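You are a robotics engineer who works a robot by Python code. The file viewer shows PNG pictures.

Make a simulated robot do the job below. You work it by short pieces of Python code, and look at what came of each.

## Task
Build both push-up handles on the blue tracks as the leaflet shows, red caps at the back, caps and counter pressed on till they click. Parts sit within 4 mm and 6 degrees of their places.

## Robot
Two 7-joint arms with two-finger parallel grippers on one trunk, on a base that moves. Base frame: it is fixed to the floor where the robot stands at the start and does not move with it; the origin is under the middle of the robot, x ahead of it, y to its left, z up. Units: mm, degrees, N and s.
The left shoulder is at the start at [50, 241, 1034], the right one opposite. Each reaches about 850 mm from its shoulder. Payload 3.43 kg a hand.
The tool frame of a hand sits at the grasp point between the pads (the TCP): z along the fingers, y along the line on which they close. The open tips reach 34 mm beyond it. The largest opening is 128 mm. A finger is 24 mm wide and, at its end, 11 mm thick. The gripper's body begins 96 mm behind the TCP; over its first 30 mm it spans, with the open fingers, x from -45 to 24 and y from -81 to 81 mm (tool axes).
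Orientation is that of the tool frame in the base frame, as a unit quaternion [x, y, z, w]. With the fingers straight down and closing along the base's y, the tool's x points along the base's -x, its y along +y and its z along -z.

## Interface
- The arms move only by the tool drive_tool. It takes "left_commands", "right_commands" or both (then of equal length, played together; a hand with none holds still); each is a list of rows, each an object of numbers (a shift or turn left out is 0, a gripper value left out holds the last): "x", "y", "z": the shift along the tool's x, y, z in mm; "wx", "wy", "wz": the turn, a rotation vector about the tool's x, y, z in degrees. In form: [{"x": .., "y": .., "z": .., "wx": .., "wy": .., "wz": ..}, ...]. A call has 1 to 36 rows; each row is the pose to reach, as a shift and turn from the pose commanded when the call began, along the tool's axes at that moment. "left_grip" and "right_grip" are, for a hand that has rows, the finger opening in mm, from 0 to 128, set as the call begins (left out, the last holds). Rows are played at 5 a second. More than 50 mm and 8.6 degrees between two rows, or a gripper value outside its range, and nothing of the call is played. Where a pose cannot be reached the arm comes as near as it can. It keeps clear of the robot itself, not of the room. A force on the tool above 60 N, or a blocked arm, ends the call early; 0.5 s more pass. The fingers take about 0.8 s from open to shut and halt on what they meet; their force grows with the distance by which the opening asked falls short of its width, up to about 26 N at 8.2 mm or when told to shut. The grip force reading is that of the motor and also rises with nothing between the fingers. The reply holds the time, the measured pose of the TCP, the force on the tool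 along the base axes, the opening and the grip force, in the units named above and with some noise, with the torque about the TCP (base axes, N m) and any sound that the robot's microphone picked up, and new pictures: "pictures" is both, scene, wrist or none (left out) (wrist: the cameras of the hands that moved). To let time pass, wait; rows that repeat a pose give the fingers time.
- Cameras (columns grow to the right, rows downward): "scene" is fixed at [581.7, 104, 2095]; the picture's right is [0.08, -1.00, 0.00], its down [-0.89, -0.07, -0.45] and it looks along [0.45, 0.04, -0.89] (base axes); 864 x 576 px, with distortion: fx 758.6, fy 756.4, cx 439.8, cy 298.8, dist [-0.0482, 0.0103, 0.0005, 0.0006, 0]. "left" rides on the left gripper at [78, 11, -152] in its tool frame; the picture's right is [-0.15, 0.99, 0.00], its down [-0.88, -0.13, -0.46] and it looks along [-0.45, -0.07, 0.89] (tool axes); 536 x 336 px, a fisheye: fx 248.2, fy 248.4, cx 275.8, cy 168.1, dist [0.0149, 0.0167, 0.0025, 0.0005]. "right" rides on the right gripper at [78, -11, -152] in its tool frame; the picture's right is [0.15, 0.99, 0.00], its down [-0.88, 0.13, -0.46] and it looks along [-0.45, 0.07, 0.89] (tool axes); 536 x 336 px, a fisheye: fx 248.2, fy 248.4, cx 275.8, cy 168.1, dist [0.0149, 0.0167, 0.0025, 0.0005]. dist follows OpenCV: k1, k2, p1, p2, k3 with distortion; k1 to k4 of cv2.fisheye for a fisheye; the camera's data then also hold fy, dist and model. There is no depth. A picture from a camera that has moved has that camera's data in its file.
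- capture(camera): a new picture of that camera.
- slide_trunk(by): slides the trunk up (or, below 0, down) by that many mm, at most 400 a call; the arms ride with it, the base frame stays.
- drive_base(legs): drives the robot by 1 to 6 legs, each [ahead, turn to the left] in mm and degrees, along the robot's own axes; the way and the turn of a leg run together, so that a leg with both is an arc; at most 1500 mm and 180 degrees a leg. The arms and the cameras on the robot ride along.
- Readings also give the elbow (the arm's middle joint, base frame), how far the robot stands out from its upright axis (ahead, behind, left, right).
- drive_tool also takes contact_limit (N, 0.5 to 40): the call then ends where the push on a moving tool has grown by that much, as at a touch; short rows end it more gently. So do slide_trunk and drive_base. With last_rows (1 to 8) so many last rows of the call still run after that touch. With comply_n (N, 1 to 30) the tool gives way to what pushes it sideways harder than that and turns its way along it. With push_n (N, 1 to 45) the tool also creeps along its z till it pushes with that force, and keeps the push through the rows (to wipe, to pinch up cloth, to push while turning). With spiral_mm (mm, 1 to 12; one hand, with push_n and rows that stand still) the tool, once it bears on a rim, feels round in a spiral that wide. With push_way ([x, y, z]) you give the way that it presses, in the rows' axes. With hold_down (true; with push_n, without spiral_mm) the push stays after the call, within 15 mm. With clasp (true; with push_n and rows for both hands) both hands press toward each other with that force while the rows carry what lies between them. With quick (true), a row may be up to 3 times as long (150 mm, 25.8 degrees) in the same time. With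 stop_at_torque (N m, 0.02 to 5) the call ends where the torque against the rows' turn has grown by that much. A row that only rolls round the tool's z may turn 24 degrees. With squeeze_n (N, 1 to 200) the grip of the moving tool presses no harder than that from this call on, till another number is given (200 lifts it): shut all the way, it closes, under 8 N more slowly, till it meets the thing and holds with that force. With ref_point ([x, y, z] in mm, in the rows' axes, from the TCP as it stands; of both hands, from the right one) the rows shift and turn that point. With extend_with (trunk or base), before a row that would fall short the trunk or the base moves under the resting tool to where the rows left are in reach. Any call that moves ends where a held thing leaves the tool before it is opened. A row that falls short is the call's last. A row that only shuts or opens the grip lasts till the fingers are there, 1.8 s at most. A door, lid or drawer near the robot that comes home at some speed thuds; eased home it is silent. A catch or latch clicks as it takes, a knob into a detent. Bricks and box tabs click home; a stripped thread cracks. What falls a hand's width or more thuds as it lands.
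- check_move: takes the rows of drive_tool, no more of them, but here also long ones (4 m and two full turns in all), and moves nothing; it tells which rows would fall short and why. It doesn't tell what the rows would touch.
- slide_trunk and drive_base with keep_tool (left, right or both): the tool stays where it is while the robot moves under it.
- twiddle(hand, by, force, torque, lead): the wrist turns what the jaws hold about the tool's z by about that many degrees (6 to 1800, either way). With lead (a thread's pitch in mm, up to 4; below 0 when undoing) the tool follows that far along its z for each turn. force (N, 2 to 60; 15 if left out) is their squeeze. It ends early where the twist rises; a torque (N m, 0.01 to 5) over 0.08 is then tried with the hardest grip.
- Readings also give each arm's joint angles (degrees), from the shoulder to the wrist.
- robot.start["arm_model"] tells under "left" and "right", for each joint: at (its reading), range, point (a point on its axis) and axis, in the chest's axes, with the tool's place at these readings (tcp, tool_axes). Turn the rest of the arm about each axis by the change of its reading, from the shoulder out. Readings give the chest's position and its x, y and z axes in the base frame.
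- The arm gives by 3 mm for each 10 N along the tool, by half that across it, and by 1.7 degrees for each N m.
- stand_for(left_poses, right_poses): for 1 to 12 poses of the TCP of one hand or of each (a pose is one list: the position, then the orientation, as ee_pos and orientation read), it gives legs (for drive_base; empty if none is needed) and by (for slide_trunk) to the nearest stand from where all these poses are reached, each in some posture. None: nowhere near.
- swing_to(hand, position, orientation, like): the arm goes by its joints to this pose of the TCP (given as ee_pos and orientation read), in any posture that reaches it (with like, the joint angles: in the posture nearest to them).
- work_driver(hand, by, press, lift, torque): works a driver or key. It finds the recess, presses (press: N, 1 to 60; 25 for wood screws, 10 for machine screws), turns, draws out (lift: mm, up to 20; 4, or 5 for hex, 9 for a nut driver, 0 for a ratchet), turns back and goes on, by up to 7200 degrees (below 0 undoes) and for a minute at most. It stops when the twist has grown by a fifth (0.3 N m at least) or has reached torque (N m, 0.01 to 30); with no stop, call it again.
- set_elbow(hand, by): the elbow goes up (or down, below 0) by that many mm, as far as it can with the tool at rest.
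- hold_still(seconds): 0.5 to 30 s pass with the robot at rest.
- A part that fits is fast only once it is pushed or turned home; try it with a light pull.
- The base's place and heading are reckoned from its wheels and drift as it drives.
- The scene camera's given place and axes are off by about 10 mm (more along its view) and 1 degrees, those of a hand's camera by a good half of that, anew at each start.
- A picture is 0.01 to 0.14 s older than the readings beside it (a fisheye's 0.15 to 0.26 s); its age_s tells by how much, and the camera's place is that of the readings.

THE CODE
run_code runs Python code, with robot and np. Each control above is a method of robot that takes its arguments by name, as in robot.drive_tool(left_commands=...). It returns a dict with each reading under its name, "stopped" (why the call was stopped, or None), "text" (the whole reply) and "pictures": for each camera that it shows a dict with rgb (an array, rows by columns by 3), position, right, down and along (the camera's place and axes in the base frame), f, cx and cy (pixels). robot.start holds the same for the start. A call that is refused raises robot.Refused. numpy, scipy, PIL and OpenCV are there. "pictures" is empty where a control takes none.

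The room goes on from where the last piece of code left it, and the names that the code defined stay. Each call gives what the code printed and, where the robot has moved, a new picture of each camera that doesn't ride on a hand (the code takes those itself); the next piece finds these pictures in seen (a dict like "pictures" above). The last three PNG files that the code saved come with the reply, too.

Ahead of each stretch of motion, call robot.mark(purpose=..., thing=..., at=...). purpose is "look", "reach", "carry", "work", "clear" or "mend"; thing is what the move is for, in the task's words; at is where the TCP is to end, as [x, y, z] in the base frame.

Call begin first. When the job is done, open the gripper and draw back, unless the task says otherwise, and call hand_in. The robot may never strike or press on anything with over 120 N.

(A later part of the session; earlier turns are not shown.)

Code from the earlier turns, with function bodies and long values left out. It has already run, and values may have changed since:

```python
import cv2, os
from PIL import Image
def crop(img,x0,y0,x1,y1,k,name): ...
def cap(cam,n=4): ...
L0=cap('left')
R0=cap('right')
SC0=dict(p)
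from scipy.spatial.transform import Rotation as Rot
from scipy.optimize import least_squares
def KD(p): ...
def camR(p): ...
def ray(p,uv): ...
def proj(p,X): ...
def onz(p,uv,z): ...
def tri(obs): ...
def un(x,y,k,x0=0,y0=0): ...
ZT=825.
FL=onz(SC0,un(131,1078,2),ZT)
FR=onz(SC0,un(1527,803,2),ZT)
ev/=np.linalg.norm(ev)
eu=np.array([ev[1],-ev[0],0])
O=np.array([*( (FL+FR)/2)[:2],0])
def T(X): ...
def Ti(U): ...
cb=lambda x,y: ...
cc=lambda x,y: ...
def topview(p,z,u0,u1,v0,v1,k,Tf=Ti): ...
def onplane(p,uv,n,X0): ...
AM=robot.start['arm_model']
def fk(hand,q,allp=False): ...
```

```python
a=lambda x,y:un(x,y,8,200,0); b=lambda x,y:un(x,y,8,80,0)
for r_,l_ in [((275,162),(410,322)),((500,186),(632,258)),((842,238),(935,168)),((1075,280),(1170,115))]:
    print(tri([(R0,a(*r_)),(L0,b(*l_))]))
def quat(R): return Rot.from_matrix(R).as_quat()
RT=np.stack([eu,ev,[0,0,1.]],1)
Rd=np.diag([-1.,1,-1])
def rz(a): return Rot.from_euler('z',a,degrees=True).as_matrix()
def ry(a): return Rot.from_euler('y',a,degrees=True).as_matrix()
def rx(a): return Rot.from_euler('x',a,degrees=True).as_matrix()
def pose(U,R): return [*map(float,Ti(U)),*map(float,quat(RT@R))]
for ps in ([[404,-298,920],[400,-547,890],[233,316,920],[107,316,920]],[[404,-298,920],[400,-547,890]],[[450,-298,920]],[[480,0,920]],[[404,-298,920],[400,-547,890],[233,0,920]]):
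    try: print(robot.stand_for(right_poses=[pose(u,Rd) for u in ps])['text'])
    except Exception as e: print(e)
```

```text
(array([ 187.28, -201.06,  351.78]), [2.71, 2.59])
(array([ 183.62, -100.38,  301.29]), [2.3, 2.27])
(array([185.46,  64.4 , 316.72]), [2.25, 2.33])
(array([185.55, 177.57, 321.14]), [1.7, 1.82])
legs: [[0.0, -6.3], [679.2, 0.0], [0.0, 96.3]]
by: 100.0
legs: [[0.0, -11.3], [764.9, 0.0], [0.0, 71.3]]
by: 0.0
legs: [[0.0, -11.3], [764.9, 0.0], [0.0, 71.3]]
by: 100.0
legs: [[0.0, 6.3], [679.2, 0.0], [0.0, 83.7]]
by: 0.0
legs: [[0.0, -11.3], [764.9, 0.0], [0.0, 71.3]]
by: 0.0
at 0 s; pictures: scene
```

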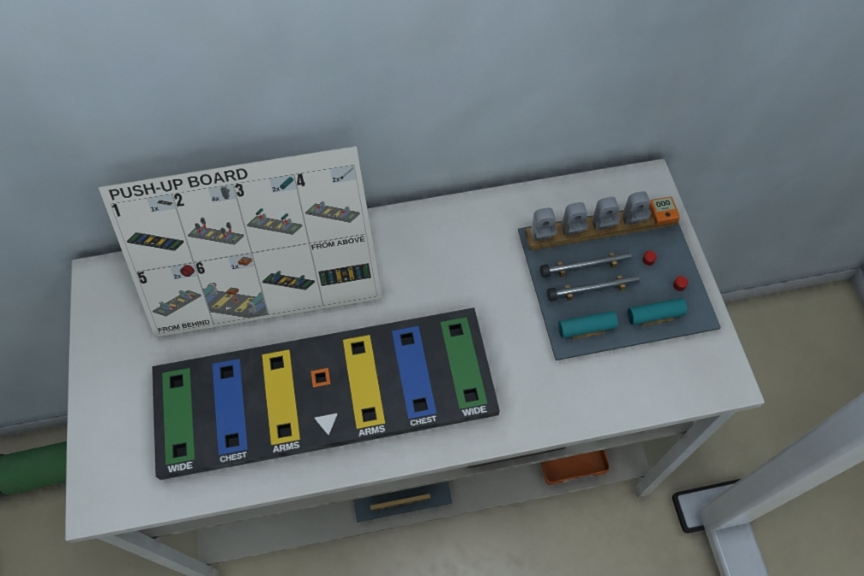

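```python
def ik(hand,X,Rt,q0,w=0.02):
    rg=np.array(AM[hand]['range']);mid=rg.mean(1);hw=(rg[:,1]-rg[:,0])/2
    def f(q):
        x,r=fk(hand,q)
        return np.r_[x-X,200*Rot.from_matrix(r@Rt.T).as_rotvec(),w*(q-q0)*0.2,1.0*((q-mid)/hw)**5]
    s=least_squares(f,np.clip(q0,rg[:,0]+.5,rg[:,1]-.5),bounds=(rg[:,0],rg[:,1]),max_nfev=60)
    return s.x,np.linalg.norm(s.fun[:6])
Z=835
def capR(az,t): return rz(az)@ry(-(90-t))@rz(180)@Rd
def capP(t,roll): return rx(roll)@ry(t)@rz(180)@Rd
print(capR(0,20),capP(20,20))
PO={'p1':([404,-298,Z+105],Rd),'p4':([404,-482,Z+105],Rd),'p4up':([404,-482,Z+170],Rd),'cnt':([400,-547,Z+60],Rd),
 'LB':([233,316,Z+105],Rd),'LF':([107,316,Z+105],rz(180)@Rd),'RB':([233,-8,Z+105],Rd),'RF':([107,-8,Z+105],rz(180)@Rd),
 'g1':([199,-337,Z+45],rz(-90)@Rd),'rod1':([321,-360,Z+45],rz(-90)@Rd),'rodR':([-10,-8,Z+105],Rd),'rodL':([-10,316,Z+105],Rd),
 'cap1':([295,-493,Z+25],capR(-10,22)),'cap2':([231,-533,Z+25],capR(-10,20)),'capL':([275,310,Z+100],capP(20,20)),'capR':([275,-14,Z+100],capP(22,20))}
W={k:np.array(u)-236*R[:,2] for k,(u,R) in PO.items()}
res=[]
for su in (-130,-110,-90,-70):
  for sv in range(-240,-99,20):
    for sz in (1034,1080,1120,1160):
        d={k:np.linalg.norm(w-[su,sv,sz]) for k,w in W.items()}
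        res.append((max(d.values()),min(d.values()),su,sv,sz,max(d,key=d.get)))
for su in (-130,-110,-90,-70):
    for r in sorted([r for r in res if r[2]==su])[:4]: print(r)
```

```text
[[ 0.34 -0.    0.94]
 [-0.   -1.    0.  ]
 [ 0.94 -0.   -0.34]] [[ 0.94 -0.   -0.34]
 [ 0.12 -0.94  0.32]
 [-0.32 -0.34 -0.88]]
(np.float64(644.7557677136359), np.float64(217.07141681944216), -130, -180, 1120, 'cnt')
(np.float64(645.3138771171747), np.float64(210.3330692021585), -130, -180, 1160, 'cnt')
(np.float64(646.6761167694382), np.float64(230.65125189341592), -130, -180, 1080, 'cnt')
(np.float64(651.677599712193), np.float64(226.98017534577772), -130, -200, 1160, 'capL')
(np.float64(628.4186502642964), np.float64(206.688170924221), -110, -180, 1120, 'cnt')
(np.float64(628.9912559010658), np.float64(199.5995991979944), -110, -180, 1160, 'cnt')
(np.float64(630.388768935488), np.float64(220.90722034374522), -110, -180, 1080, 'cnt')
(np.float64(635.765680105493), np.float64(244.43404018262268), -110, -180, 1034, 'cnt')
(np.float64(612.2989465939003), np.float64(197.78776504121785), -90, -180, 1120, 'cnt')
(np.float64(612.8866126780712), np.float64(190.3680645486527), -90, -180, 1160, 'cnt')
(np.float64(614.320763119724), np.float64(212.60291625469299), -90, -180, 1080, 'cnt')
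(np.float64(619.8370753673904), np.float64(236.95569206077326), -90, -180, 1034, 'cnt')
(np.float64(596.4142855431952), np.float64(190.57806799314554), -70, -180, 1120, 'cnt')
(np.float64(597.0175876806311), np.float64(182.86607121059936), -70, -180, 1160, 'cnt')
(np.float64(598.4897659943736), np.float64(205.91260281974002), -70, -180, 1080, 'cnt')
(np.float64(604.150643465684), np.float64(230.97185975785015), -70, -180, 1034, 'cnt')
at 0 s; pictures: none, as the robot has not moved
```

```python
CMD={h:(np.array(robot.start[h+'_ee_pos']),Rot.from_quat(robot.start[h+'_orientation']).as_matrix()) for h in ('left','right')}
def torow(P0,R0_,P,R):
    d=R0_.T@(np.array(P)-P0);w=Rot.from_matrix(R0_.T@R).as_rotvec(degrees=True)
    return dict(x=float(d[0]),y=float(d[1]),z=float(d[2]),wx=float(w[0]),wy=float(w[1]),wz=float(w[2]))
def vcheck(su,sv,th,dz,seq,hand='right'):
    c=np.array([su,sv,0])-rz(th)@np.array([50,-241,0.])
    rows=[torow(*CMD[hand],rz(-th)@(np.array(u,float)-c)-[0,0,dz],rz(-th)@R) for u,R in seq]
    return robot.check_move(**{hand+'_commands':rows})['text']
tf=lambda t:ry(-t)@Rd
def seqs():
    S={}
    S['postsB']=[([300,-250,Z+200],tf(25)),([404,-482,Z+170],tf(25)),([404,-482,Z+105],tf(25)),([404,-482,Z+170],tf(25)),([250,0,Z+170],tf(25)),([233,316,Z+150],tf(25)),([233,316,Z+105],tf(25)),([233,-8,Z+170],tf(25)),([233,-8,Z+105],tf(25)),([300,-250,Z+200],tf(25)),([400,-547,Z+60],tf(28))]
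    S['postsF']=[([300,-250,Z+200],tf(15)),([404,-360,Z+105],tf(15)),([404,-360,Z+170],tf(15)),([250,-150,Z+190],rz(90)@tf(15)),([107,-8,Z+170],rz(180)@tf(15)),([107,-8,Z+105],rz(180)@tf(15)),([107,316,Z+170],rz(180)@tf(15)),([107,316,Z+105],rz(180)@tf(15))]
    S['rod']=[([300,-250,Z+200],tf(0)),([321,-360,Z+45],rz(-90)@tf(-20)),([321,-360,Z+120],rz(-90)@tf(-20)),([100,-100,Z+120],rz(-45)@tf(-20)),([10,-8,Z+105],tf(-20)),([80,-8,Z+105],tf(-20)),([10,316,Z+105],tf(-20)),([80,316,Z+105],tf(-20))]
    S['rod2']=[([300,-250,Z+200],rz(60)@tf(0)),([321,-360,Z+45],rz(90)@tf(25)),([321,-360,Z+120],rz(90)@tf(25)),([100,-100,Z+120],rz(135)@tf(25)),([10,-8,Z+105],rz(180)@tf(25)),([80,-8,Z+105],rz(180)@tf(25)),([10,316,Z+105],rz(180)@tf(25)),([80,316,Z+105],rz(180)@tf(25))]
    S['cap']=[([250,-100,Z+200],rz(90)@Rd),([250,-200,Z+200],capR(-10,80)),([250,-500,Z+120],capR(-20,22)),([231,-533,Z+25],capR(-20,20)),([295,-493,Z+25],capR(-20,22)),([250,-500,Z+120],capR(-20,22)),([270,-200,Z+200],capR(-10,80)),([280,-14,Z+100],capP(22,20)),([280,305,Z+100],capP(20,35))]
    return S
for su,sv,th,dz in [(-110,-170,40,100),(-110,-170,55,100),(-110,-170,40,170)]:
    print('=====',su,sv,th,dz)
    for k,s_ in seqs().items():
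        try: print(k,vcheck(su,sv,th,dz,s_))
        except Exception as e: print(k,'ERR',e)
```

```text
===== -110 -170 40 100
postsB right hand would fall short: row 1 (row 1: joint 6 at its end (1 is at the shoulder); short by 141.0 mm and 11.0 degrees; another posture of the arm reaches the last pose; with extend_with the robot looks for a place from which the rows are in reach)
postsF right hand would fall short: row 1, 2, 3, 4 (row 1: joint 1, 6 at its end (1 is at the shoulder); short by 136.0 mm and 10.0 degrees; another posture of the arm reaches the last pose; with extend_with the robot looks for a place from which the rows are in reach)
rod right hand would fall short: row 1, 2, 3, 4 (row 1: joint 1, 6 at its end (1 is at the shoulder); short by 124.0 mm and 9.0 degrees; another posture of the arm reaches the last pose; with extend_with the robot looks for a place from which the rows are in reach)
rod2 right hand would fall short: row 1, 2, 3, 4 (row 1: joint 1, 6 at its end (1 is at the shoulder); short by 124.0 mm and 4.0 degrees; another posture of the arm reaches the last pose; with extend_with the robot looks for a place from which the rows are in reach)
cap right hand would fall short: row 3, 4, 5, 7, 8, 9 (row 3: joint 2 at its end (1 is at the shoulder); short by 108.0 mm and 25.0 degrees; another posture of the arm reaches the last pose; with extend_with the robot looks for a place from which the rows are in reach)
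===== -110 -170 55 100
postsB right hand would fall short: row 1, 2, 3, 4, 5 (row 1: joint 1, 6 at its end (1 is at the shoulder); short by 284.0 mm and 25.0 degrees; another posture of the arm reaches the last pose; with extend_with the robot looks for a place from which the rows are in reach)
postsF right hand would fall short: row 1, 2, 3, 4, 5 (row 1: joint 1, 6 at its end (1 is at the shoulder); short by 284.0 mm and 24.0 degrees; another posture of the arm reaches the last pose; with extend_with the robot looks for a place from which the rows are in reach)
rod right hand would fall short: row 1, 2, 3, 4 (row 1: joint 1, 6 at its end (1 is at the shoulder); short by 283.0 mm and 24.0 degrees; another posture of the arm reaches the last pose; with extend_with the robot looks for a place from which the rows are in reach)
rod2 right hand would fall short: row 1, 2, 3, 4 (row 1: joint 1, 6 at its end (1 is at the shoulder); short by 283.0 mm and 2.0 degrees; another posture of the arm reaches the last pose; with extend_with the robot looks for a place from which the rows are in reach)
cap right hand would fall short: row 1, 2, 3, 4, 5, 6, 7, 8 (row 1: joint 1, 6 at its end (1 is at the shoulder); short by 53.0 mm and 3.0 degrees; another posture of the arm reaches the last pose; with extend_with the robot looks for a place from which the rows are in reach)
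===== -110 -170 40 170
postsB every row is in reach
postsF every row is in reach
rod every row is in reach
rod2 every row is in reach
cap right hand would fall short: row 9 (row 9: joint 1, 5 at its end (1 is at the shoulder); short by 190.0 mm and 11.0 degrees; another posture of the arm reaches the last pose; with extend_with the robot looks for a place from which the rows are in reach)
at 0 s; pictures: scene
```

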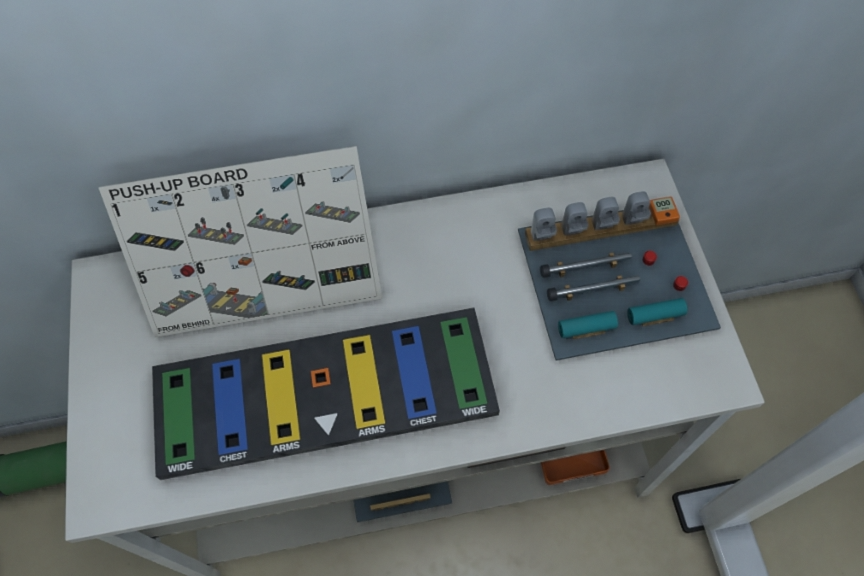

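```python
import time
t0=time.time()
for su,sv,th,dz in [(-110,-170,30,180),(-125,-160,35,180),(-95,-150,35,180),(-110,-190,35,180)]:
    print('=====',su,sv,th,dz, np.array([su,sv,0])-rz(th)@np.array([50,-241,0.]))
    S=seqs()
    S['capb']=S['cap'][:-2]+[([280,0,Z+170],capP(20,30)),([285,295,Z+150],capP(20,45)),([280,295,Z+95],capP(20,45))]
    S['capc']=S['cap'][:-2]+[([280,0,Z+170],capP(20,30)),([285,295,Z+150],capP(20,35)),([280,295,Z+95],capP(20,35))]
    for k,s_ in S.items():
        try: print(k,vcheck(su,sv,th,dz,s_)[:170])
        except Exception as e: print(k,'ERR',e)
print(time.time()-t0)
```

```text
===== -110 -170 30 180 [-273.8    13.71    0.  ]
postsB every row is in reach
postsF every row is in reach
rod every row is in reach
rod2 every row is in reach
cap every row is in reach
capb every row is in reach
capc every row is in reach
===== -125 -160 35 180 [-304.19    8.74    0.  ]
postsB every row is in reach
postsF every row is in reach
rod every row is in reach
rod2 every row is in reach
cap right hand would fall short: row 9 (row 9: joint 1, 5 at its end (1 is at the shoulder); short by 234.0 mm and 15.0 degrees; another posture of the arm reaches the last p
capb right hand would fall short: row 9, 10 (row 9: joint 1, 5 at its end (1 is at the shoulder); short by 165.0 mm and 11.0 degrees; another posture of the arm reaches the la
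capc right hand would fall short: row 9, 10 (row 9: joint 1, 5 at its end (1 is at the shoulder); short by 148.0 mm and 3.0 degrees; another posture of the arm reaches the las
===== -95 -150 35 180 [-274.19   18.74    0.  ]
postsB every row is in reach
postsF every row is in reach
rod every row is in reach
rod2 every row is in reach
cap right hand would fall short: row 9 (row 9: joint 1, 5 at its end (1 is at the shoulder); short by 180.0 mm and 11.0 degrees; another posture of the arm reaches the last p
capb right hand would fall short: row 9, 10 (row 9: joint 1, 5 at its end (1 is at the shoulder); short by 124.0 mm and 8.0 degrees; another posture of the arm reaches the las
capc right hand would fall short: row 9, 10 (row 9: joint 1, 5 at its end (1 is at the shoulder); short by 100.0 mm and 2.0 degrees; another posture of the arm reaches the las
===== -110 -190 35 180 [-289.19  -21.26    0.  ]
postsB every row is in reach
postsF every row is in reach
rod every row is in reach
rod2 every row is in reach
cap every row is in reach
capb every row is in reach
capc every row is in reach
16.893261909484863
at 0 s; pictures: scene
```

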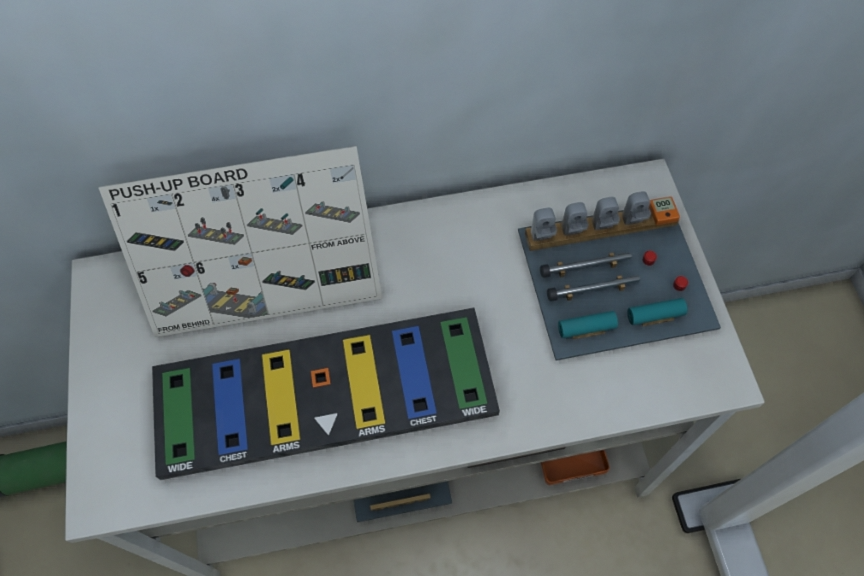

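```python
def simlegs(legs,s):
    x,y,h=s;h=np.radians(h)
    for d,a in legs:
        a=np.radians(a);c=d*np.sinc(a/2/np.pi);x+=c*np.cos(h+a/2);y+=c*np.sin(h+a/2);h+=a
    return np.array([x,y,np.degrees(h)])
tg=np.r_[Ti([-268,10,0])[:2],45.9]
s0=robot.start['robot x, y, heading']
so=least_squares(lambda p:simlegs([(p[0]*1.2,p[1]),(p[0],p[2])],s0)-tg,[300,-5,50]).x
legs=[[float(so[0]*1.2),float(so[1])],[float(so[0]),float(so[2])]];print(legs)
at=np.r_[tg[:2],0]+rz(45.9)@np.array([371,-20,1336.])
robot.mark(purpose='reach',thing='handle posts',at=[float(v) for v in at])
r=robot.slide_trunk(by=180);print(r['stopped'],r['chest position'],r['stands out'])
r=robot.drive_base(legs=legs);print(r['text'])
L1=cap('left');R1=cap('right')
crop(L1['rgb'][::-1,::-1],0,0,536,336,3,'a.png');crop(R1['rgb'][::-1,::-1],0,0,536,336,3,'b.png')
```

```text
[[365.3144630312417, -5.403384745956309], [304.4287191927014, 51.20338474595631]]
None [-0.2, 0.4, 1212.8] [464.0, 280.0, 505.0, 330.0]
clock: 7.5
left_ee_pos: [694.9, 605.2, 1282.3]
left_orientation: [-0.393, 0.92, 0.0, 0.0]
left_contact_force: [0.2, -0.2, 0.3]
left_ft_torque: [0.02, 0.01, 0.0]
left_width: 127.9
left_gripper_force: 0.1
left_joint angles: [-20.5, 139.5, 41.0, 82.3, 135.0, -103.2, 24.8]
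left_elbow: [430.9, 484.6, 1435.8]
right_ee_pos: [911.6, 334.0, 1337.5]
right_orientation: [-0.393, 0.92, 0.0, -0.001]
right_contact_force: [0.3, 0.6, -0.2]
right_ft_torque: [0.06, 0.01, -0.01]
right_width: 128.1
right_gripper_force: 0.2
right_joint angles: [135.0, 8.1, -84.7, 66.9, 129.8, -115.3, 70.2]
right_elbow: [1016.3, 88.9, 1431.6]
trunk travel left (down, up): [-384.0, 17.0]
robot x, y, heading: [641.2, 76.7, 46.3]
stands out: [463.0, 280.0, 505.0, 330.0]
chest position: [639.7, 78.5, 1212.6]
chest axes: [[0.6914, 0.7225, 0.0002], [-0.7225, 0.6914, 0.0004], [0.0001, -0.0004, 1.0]]
at 7 s; pictures: scene, a.png, b.png
```

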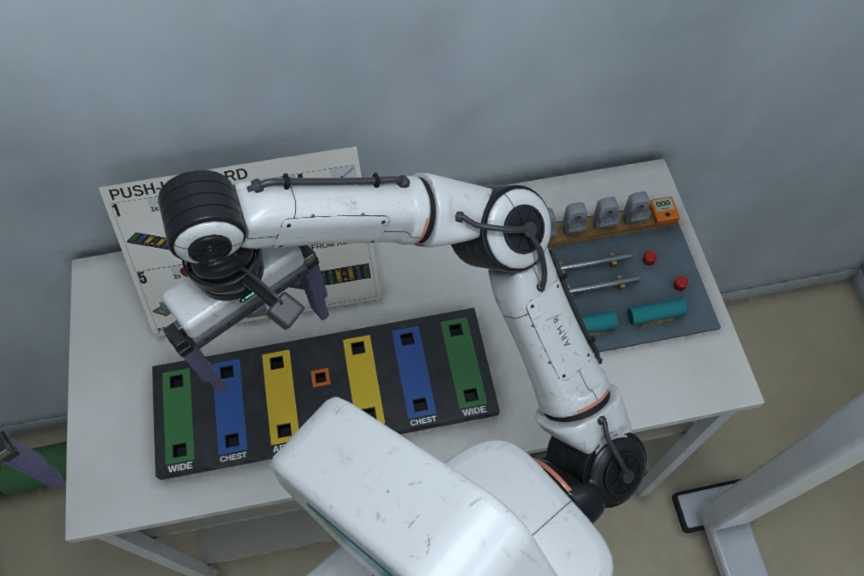

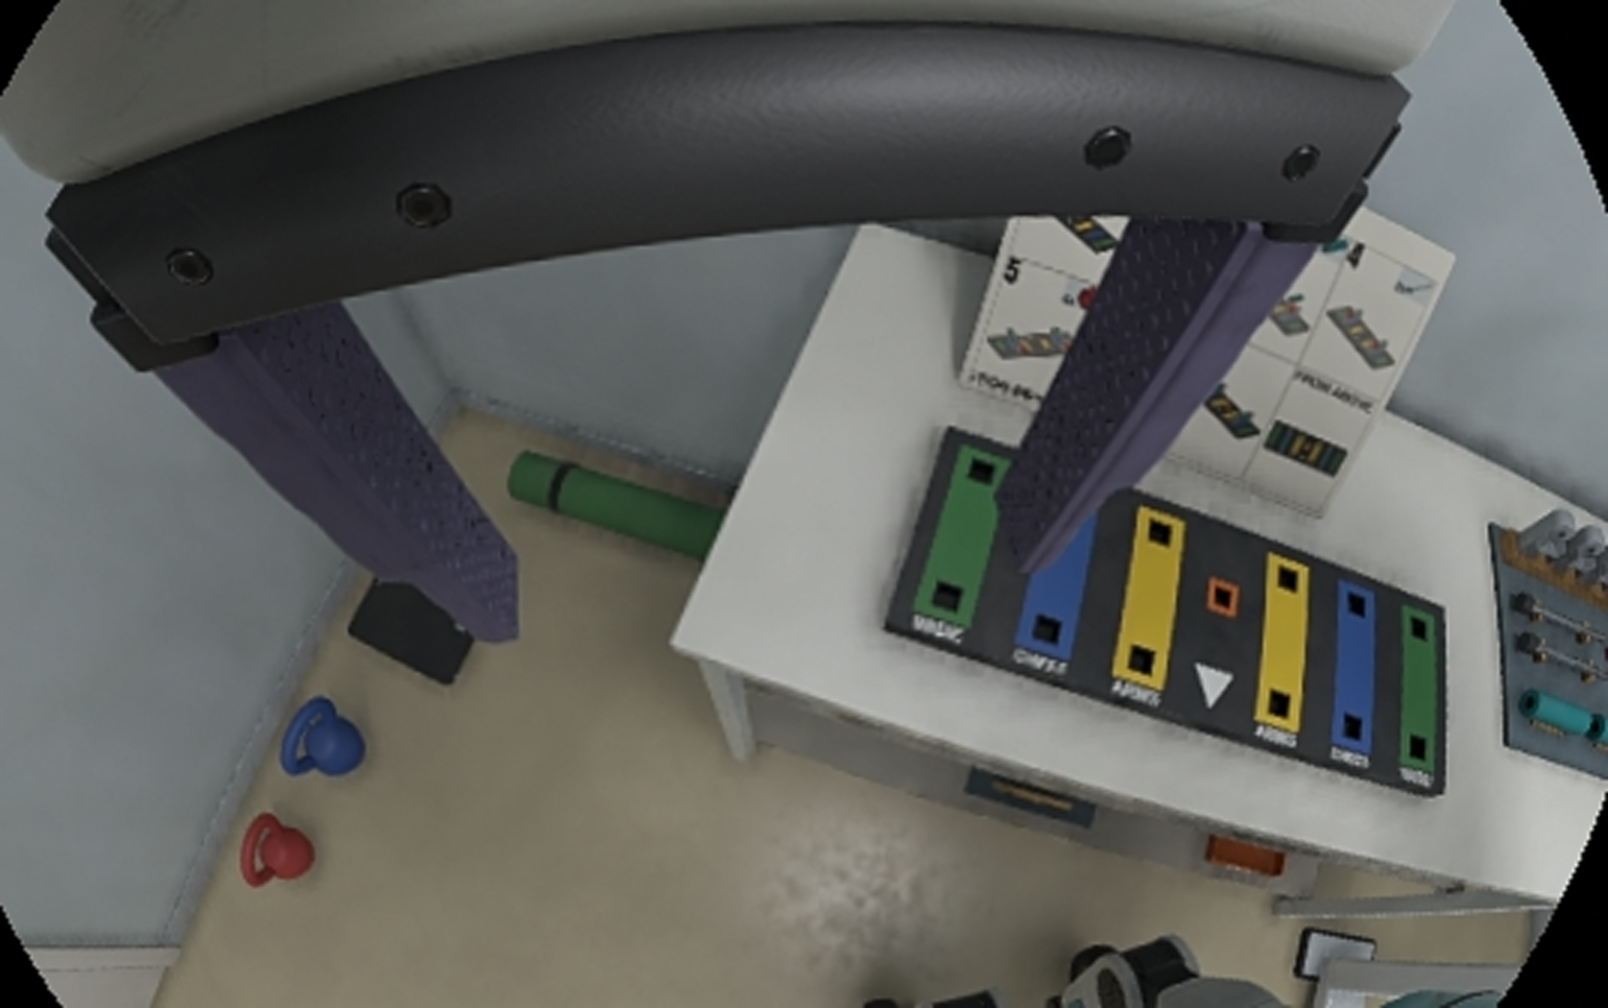

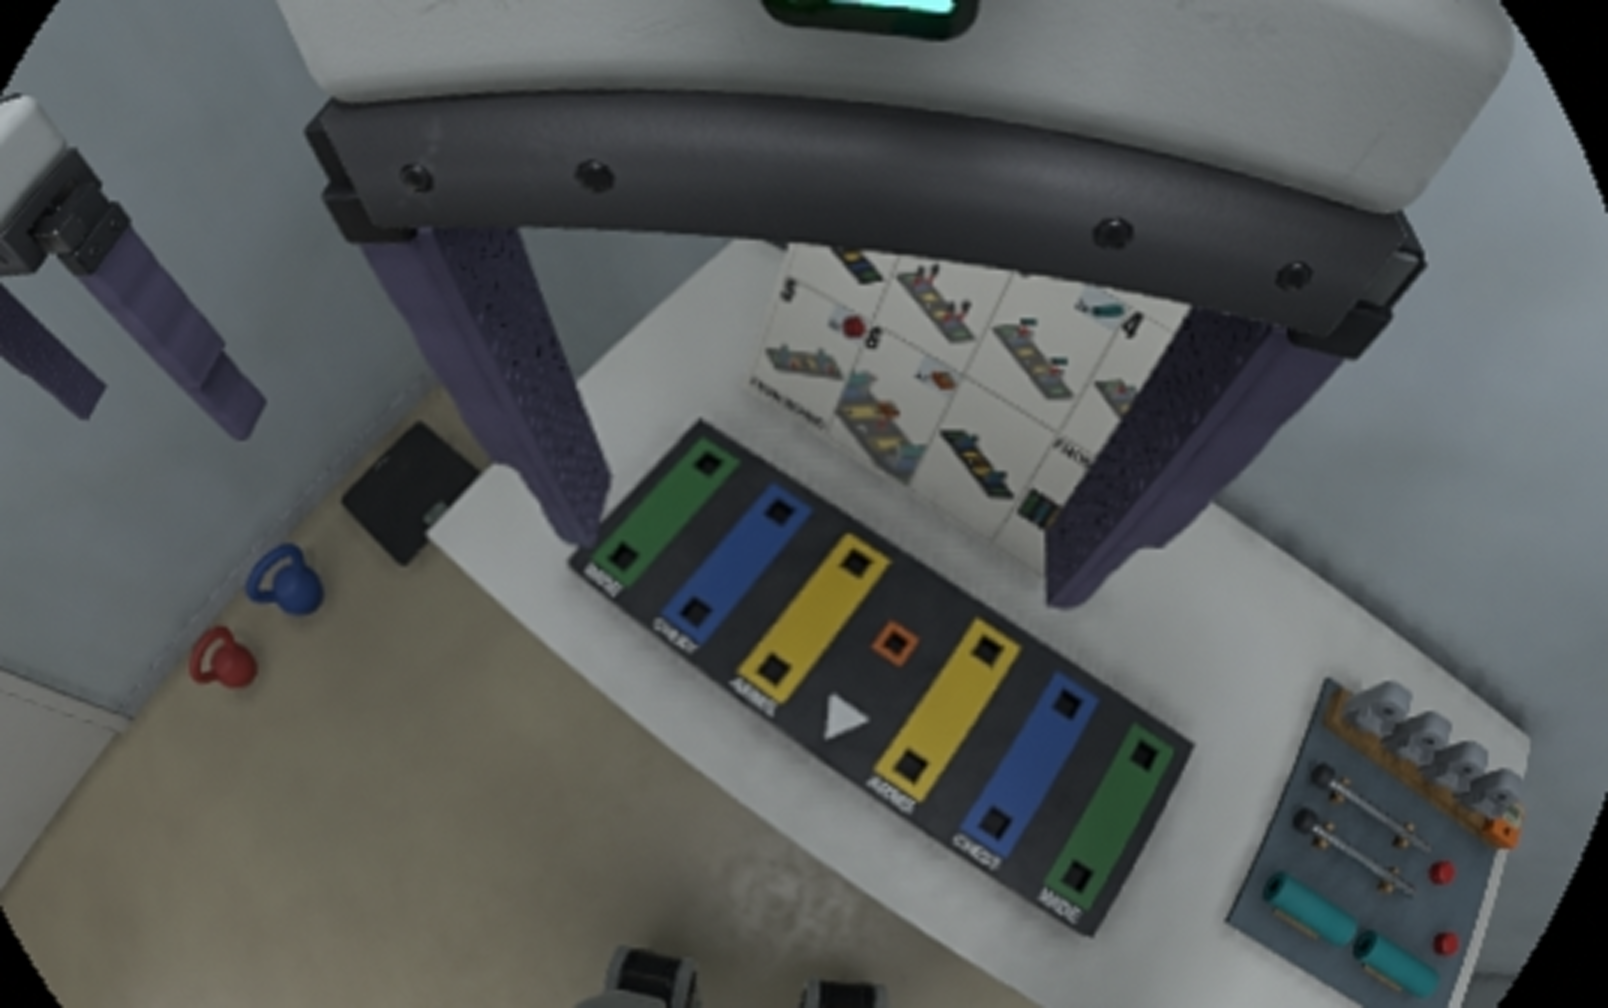

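```python
from scipy.ndimage import map_coordinates, gaussian_filter1d
c_=robot.capture(camera='right');print(c_.keys())
def flipuv(x,y,k=3): return np.array([535,335])-un(x,y,k)
# initial board fit from hole centres
hv=[250,161,72,-72,-161,-250]
ptsB=[(63,v) for v in hv]+[(-63,v) for v in hv]
oR=[(709,462),(779,511),(856,562),(988,650),(1067,703),(1143,755),(623,556),(695,611),(773,669),(911,767),(995,824),(1076,877)]
oL=[(982,470),None,(1160,531),(1288,578),(1357,603),(1419,628),(947,597),(1046,630),(1141,661),(1278,705),(1352,727),(1417,747)]
oS=[(146,365),(347,329),(547,290),(873,231),(1069,195),(1264,160),(159,641),(369,602),(578,562),(916,497),(1121,459),(1324,421)]
for i in range(12):
    if oL[i]: print(tri([(R1,flipuv(*oR[i])),(L1,flipuv(*oL[i]))]),tri([(R1,flipuv(*oR[i])),(SC0,cc(*oS[i]))]))
```

```text
dict_keys(['stopped', 'text', 'taken', 'pictures'])
(array([1022.7 ,  617.28,  837.99]), [1.28, 1.36]) (array([1014.1 ,  602.25,  862.48]), [2.29, 3.82])
(array([1072.01,  441.34,  848.82]), [1.86, 1.82]) (array([1131.34,  485.34,  675.86]), [1.96, 3.48])
(array([1113.77,  300.61,  853.69]), [2.52, 2.31]) (array([1176.58,  315.03,  690.93]), [2.26, 3.8])
(array([1137.9 ,  217.18,  858.58]), [2.7, 2.39]) (array([1175.03,  214.2 ,  763.92]), [3.28, 5.21])
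(array([1161.28,  133.76,  861.73]), [3.06, 2.63]) (array([1191.27,  122.7 ,  788.33]), [3.85, 6.01])
(array([896.86, 578.17, 835.53]), [2.07, 2.29]) (array([899.39, 581.46, 827.64]), [1.75, 2.99])
(array([923.36, 489.75, 839.41]), [2.45, 2.59]) (array([931.59, 504.72, 795.06]), [1.7, 2.87])
(array([948.91, 402.04, 845.57]), [2.88, 2.89]) (array([968.76, 424.5 , 749.05]), [1.04, 1.75])
(array([992.54, 260.52, 848.21]), [3.25, 3.03]) (array([1017.06,  267.82,  746.6 ]), [1.51, 2.45])
(array([1018.07,  176.28,  853.32]), [3.34, 3.0]) (array([1038.33,  173.32,  771.83]), [2.67, 4.18])
(array([1043.54,   93.12,  856.23]), [3.51, 3.06]) (array([1061.33,   82.79,  786.99]), [3.49, 5.39])
at 7 s; pictures: none, as the robot has not moved
```

```python
t0=time.time()
ps=[robot.capture(camera='right') for i in range(12)]
print(time.time()-t0,ps[0]['text'],ps[0]['taken'])
A=np.array([np.r_[q['pictures']['right']['position'],1000*q['pictures']['right']['along'],1000*q['pictures']['right']['right']] for q in ps]);print(A.mean(0),A.std(0))
Rt=Rot.from_quat(r['right_orientation']).as_matrix()
print(Rt.T@(A.mean(0)[:3]-r['right_ee_pos']),(Rt.T@camR(R1)).T*1000)
print(r['right_orientation'],r['right_joint angles'])
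```

```text
4.29282808303833 taken 
[ 865.6  269.6 1488.8  261.9  373.6 -889.9 -816.2  577.7    2.4] [0. 0. 0. 0. 0. 0. 0. 0. 0.]
[  78.61  -11.17 -151.16] [[ 146.89  989.15   -1.32]
 [-879.54  130.   -457.73]
 [-452.59   68.4   889.09]]
[-0.393, 0.92, 0.0, -0.001] [135.0, 8.1, -84.7, 66.9, 129.8, -115.3, 70.2]
at 7 s; pictures: none, as the robot has not moved
```

```python
def cap(cam,n=2):
    ps=[robot.capture(camera=cam)['pictures'][cam] for i in range(n)]
    p=dict(ps[-1]); p['rgb']=np.mean([q['rgb'].astype(float) for q in ps],0).round().astype(np.uint8); p['cam']=cam
    return p
print('same picture?',np.abs(ps[0]['pictures']['right']['rgb'].astype(int)-ps[1]['pictures']['right']['rgb']).mean())
L1['cam']='left';R1['cam']='right';SC0['cam']='scene'
def adj(p,e):
    R=camR(p);q=dict(p);q['position']=p['position']+R@e[:3];R=R@cv2.Rodrigues(np.radians(e[3:6]))[0]
    q['right'],q['down'],q['along']=R.T;return q
MT={'left':np.zeros(6),'right':np.zeros(6),'scene':np.zeros(6)}
BP=np.array([1031,350,850,16.5])
def toW(p,bp=None,mt=None,e=None):
    bp=BP if bp is None else bp; q=adj(p,(MT[p['cam']] if mt is None else mt)+(p.get('e',0) if e is None else e))
    R=rz(-bp[3]);q['position']=R@(q['position']-bp[:3])
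    for k in ('right','down','along'): q[k]=R@q[k]
    return q
# board frame W: origin top centre of board, u back, v left
obs=[(R1,[flipuv(*o) for o in oR],list(range(12))),(L1,[flipuv(*o) for o in oL if o],[i for i in range(12) if oL[i]]),(SC0,[cc(*o) for o in oS],list(range(12)))]
def f(x):
    out=[];P=np.c_[np.array(ptsB)*x[22],np.zeros(12)]
    for j,(p,uv,ix) in enumerate(obs):
        m=x[4+6*j:10+6*j];out+=[((proj(toW(p,x[:4],m),P[ix])-uv)/0.5).ravel(),m/(np.array([5,5,5,.5,.5,.5]) if j<2 else np.array([25,25,20,1,1.5,1.5]))]
    return np.concatenate(out)
so=least_squares(f,np.r_[BP,np.zeros(18),1]);x=so.x;print(x[:4],x[4:22].reshape(3,6),x[22],np.sqrt(np.mean(so.fun**2)))
print(np.sqrt(np.diag(np.linalg.inv(so.jac.T@so.jac))))
BP=x[:4];MT['right'],MT['left'],MT['scene']=x[4:22].reshape(3,6)
I=lambda U:U
im=topview(toW(SC0),0,-120,120,-310,310,2.6,I)
for v in range(-300,301,20): cv2.line(im,(int((310-v)*2.6),0),(int((310-v)*2.6),30),(255,0,0));cv2.putText(im,str(v),(int((310-v)*2.6)-14,44),0,.4,(255,0,0))
for u in range(-100,101,20): cv2.line(im,(0,int((120-u)*2.6)),(30,int((120-u)*2.6)),(255,0,0));cv2.putText(im,str(u),(2,int((120-u)*2.6)-3),0,.4,(255,0,0))
Image.fromarray(im).save('a.png')
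```

```text
same picture? 7.59344460732054
[1026.65  354.26  847.95   17.6 ] [[  5.01  -1.41  -7.68   0.37   0.3    0.21]
 [ -2.83   2.34   9.06   0.06   0.25  -0.12]
 [ 14.71 -11.65 -10.33   0.04  -1.06  -1.41]] 1.0189750716365302 0.5388154307823722
[ 7.46  4.83 13.18  0.35  4.59  4.31  3.97  0.36  0.37  0.35  4.62  4.31  3.98  0.35  0.33  0.32 12.18 11.89 12.6   0.46  0.44  0.33  0.02]
at 7 s; pictures: a.png
```

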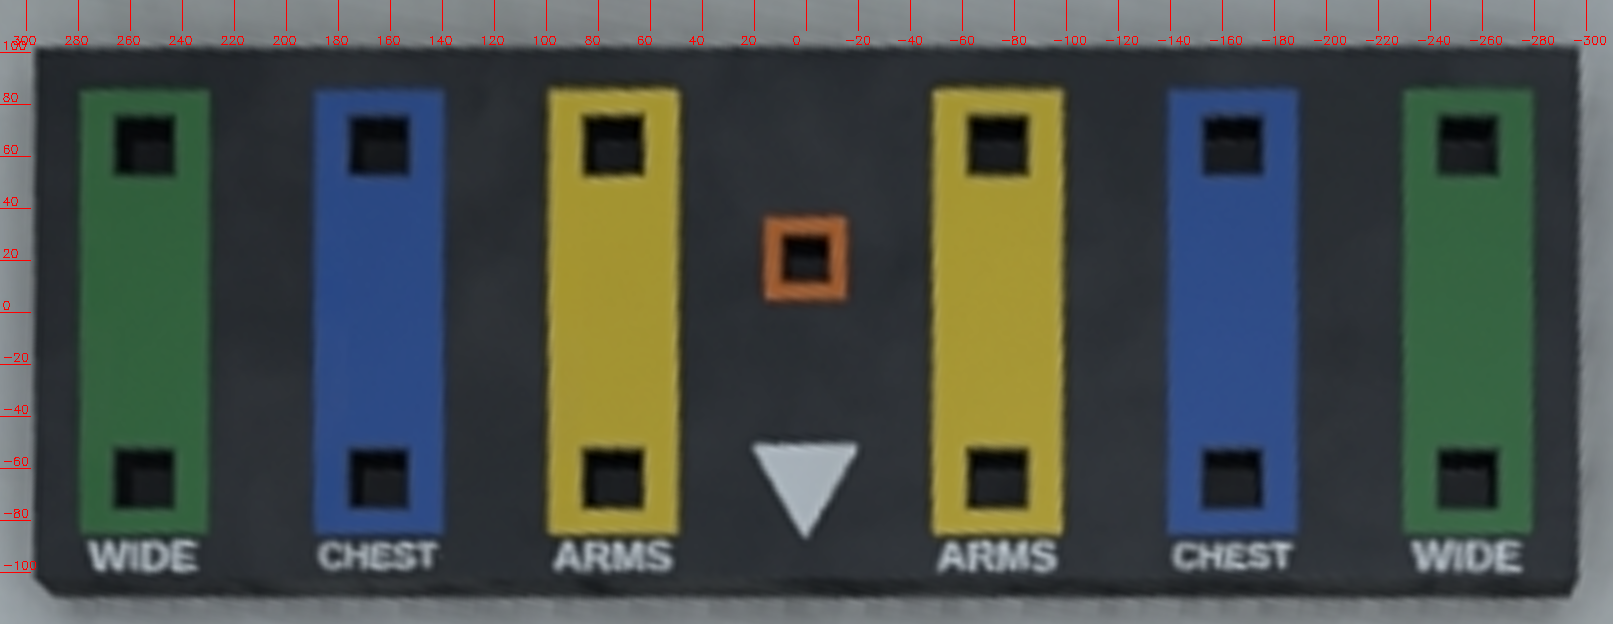

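```python
from scipy.spatial.transform import Slerp
def meas(r,h): return np.array(r[h+'_ee_pos'],float),Rot.from_quat(r[h+'_orientation']).as_matrix()
CMD={h:meas(r,h) for h in ('left','right')};NC={'left':1,'right':1};LAST=r;LOG=[]
def W2B(U,R=None):
    Rw=rz(BP[3]);X=Rw@np.array(U,float)+BP[:3]; return X if R is None else (X,Rw@R)
def B2W(X,R=None):
    Rw=rz(-BP[3]);U=Rw@(np.array(X,float)-BP[:3]); return U if R is None else (U,Rw@R)
def ang(Ra,Rb): return np.degrees(Rot.from_matrix(Ra.T@Rb).magnitude())
def lerp(A,B,t): return (A[0]+(B[0]-A[0])*t, A[1]@Rot.from_rotvec(Rot.from_matrix(A[1].T@B[1]).as_rotvec()*t).as_matrix())
def path(h,wps,step=46,astep=8.,blend=40,n=None):
    P=[CMD[h]]+[W2B(u,R) for u,R in wps]
    ln=lambda A,B:max(np.linalg.norm(A[0]-B[0]),ang(A[1],B[1])*step/astep,1e-6)
    D=[P[0]];cur=P[0]
    for i in range(1,len(P)):
        if i<len(P)-1:
            a=lerp(P[i],P[i-1],min(.48,blend/ln(P[i],P[i-1])));b=lerp(P[i],P[i+1],min(.48,blend/ln(P[i],P[i+1])))
            D+=[lerp(cur,a,t) for t in np.linspace(0,1,11)[1:]]
            D+=[lerp(lerp(a,P[i],t),lerp(P[i],b,t),t) for t in np.linspace(0,1,11)[1:]];cur=b
        else: D+=[lerp(cur,P[i],t) for t in np.linspace(0,1,11)[1:]]
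    s=np.r_[0,np.cumsum([ln(D[i],D[i+1]) for i in range(len(D)-1)])]
    def prof(m):
        i=np.arange(m);return np.minimum(1,np.minimum((i+1)/2.5,(m-i)/3.5))
    m=2
    while prof(m).sum()*step<s[-1]: m+=1
    if n: m=max(m,n)
    v=prof(m);ss=np.cumsum(v)/v.sum()*s[-1];out=[]
    for t in ss:
        j=min(np.searchsorted(s,t),len(s)-1);out.append(lerp(D[j-1],D[j],min(1,(t-s[j-1])/(s[j]-s[j-1]))))
    return out
def rowsof(h,P): return [torow(*CMD[h],*p) for p in P]
def chk(h,wps,**k): 
    return robot.check_move(**{h+'_commands':rowsof(h,[W2B(u,R) for u,R in wps])})['text']
def report(r,h):
    U,R=B2W(*meas(r,h));F=rz(-BP[3])@r[h+'_contact_force']
    print(h,'t',r['clock'],'stop:',r['stopped'],'| pos',U.round(1),'F',F.round(1),'M',(rz(-BP[3])@r[h+'_ft_torque']).round(2),'w',r[h+'_width'],'gf',r[h+'_gripper_force'])
    print('   q',r[h+'_joint angles'],'elbow',B2W(r[h+'_elbow']).round(),'chest',r['chest position'])
    ex=[l for l in r['text'].split('\n') if not l.startswith(('clock','left_','right_','trunk travel','robot x','stands out','chest '))]
    if ex: print('   ',ex)
def play(PP,grips={},check=True,**kw):
    global LAST
    args={h+'_commands':rowsof(h,P) for h,P in PP.items()}
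    if check:
        t=robot.check_move(**args)['text']
        if 'short' in t: raise RuntimeError(t)
    for h,g in grips.items():
        if g is not None: args[h+'_grip']=float(g)
    r=robot.drive_tool(**args,**kw);LAST=r
    for h,P in PP.items():
        M=meas(r,h);d=M[0]-P[-1][0];da=Rot.from_matrix(M[1]@P[-1][1].T).as_rotvec(degrees=True)
        if r['stopped'] or any(k in kw for k in('push_n','comply_n')) or np.linalg.norm(d)>8:
            Ft=M[1].T@np.array(r[h+'_contact_force']);CMD[h]=(M[0]-M[1]@(Ft*[.15,.15,.3]),M[1]);NC[h]=1
        elif np.linalg.norm(r[h+'_contact_force'])>3.5: CMD[h]=P[-1]
        else: NC[h]+=1;CMD[h]=lerp(P[-1],M,max(1/NC[h],.2))
        report(r,h);print('   rows',len(P),'dev',(rz(-BP[3])@d).round(1),(rz(-BP[3])@da).round(2))
    LOG.append(r);return r
def go(h,wps,grip=None,step=46,astep=8.,blend=40,hold=0,n=None,**kw):
    P=path(h,wps,step,astep,blend,n);P+=[P[-1]]*hold
    while len(P)>36:
        play({h:P[:30]},{h:grip},**kw);P=P[30:]
    return play({h:P},{h:grip},**kw)
def mark(p,t,U): robot.mark(purpose=p,thing=t,at=[float(v) for v in W2B(U).round(1)])
def here(h): return B2W(*CMD[h])
V={'R1':R1,'L1':L1,'S0':SC0}
def snap(name,h='right',show='a.png',n=3):
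    p=cap(h,n);V[name]=p
    if h!='scene':
        p['tool']=meas(LAST,h);p['cmd']=CMD[h];p['w']=LAST[h+'_width']
        print('mount',p['tool'][1].T@(p['position']-p['tool'][0]),p['cmd'][1].T@(p['position']-p['cmd'][0]))
    if show: crop(p['rgb'][::-1,::-1],0,0,536,336,3,show)
    return p
sw=toW(SC0)
for n_,uv,h in [('post1',cb(265,255),70),('post2',cb(455,222),70),('post4',cb(835,158),70)]: print(n_,onz(sw,uv,h))
print(tri([(sw,cb(903,515)),(toW(R1),flipuv(1444,870))]),tri([(sw,cb(335,1139)),(toW(R1),flipuv(1228,918))]),tri([(sw,cb(265,255)),(toW(R1),flipuv(1397,692))]))
print(here('right'))
mark('reach','handle post',[195,-457,190])
r=go('right',[([70,-200,270],rz(12)@tf(10))])
snap('R2');
```

```text
post1 [ 237.26 -458.6    70.  ]
post2 [ 237.45 -520.21   70.  ]
post4 [ 237.2  -645.04   70.  ]
(array([ 151.04, -659.8 ,  -14.11]), [0.17, 0.1]) (array([ -17.02, -425.01,  -26.84]), [1.19, 0.77]) (array([ 244.34, -461.54,   59.49]), [0.28, 0.18])
(array([-115.79,   15.47,  489.55]), array([[-0.88, -0.48, -0.  ],
       [-0.48,  0.88, -0.  ],
       [ 0.  ,  0.  , -1.  ]]))
right t 9.8 stop: None | pos [  70.1 -200.8  268.7] F [-0.5 -0.  -0.5] M [ 0.   -0.02  0.03] w 128.1 gf 0.1
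   q [123.4, 61.5, -104.1, 112.8, 101.0, -94.3, 66.4] elbow [ -41. -496.  451.] chest [640.0, 78.9, 1212.2]
    ["right joints allow a turn about the tool's z of: [100.0, -240.0]"]
   rows 10 dev [ 0.1 -0.8 -1.3] [-0.15 -0.08  0.05]
mount [  77.11  -10.11 -151.85] [  77.29  -10.34 -151.17]
at 10 s; pictures: scene, a.png
```

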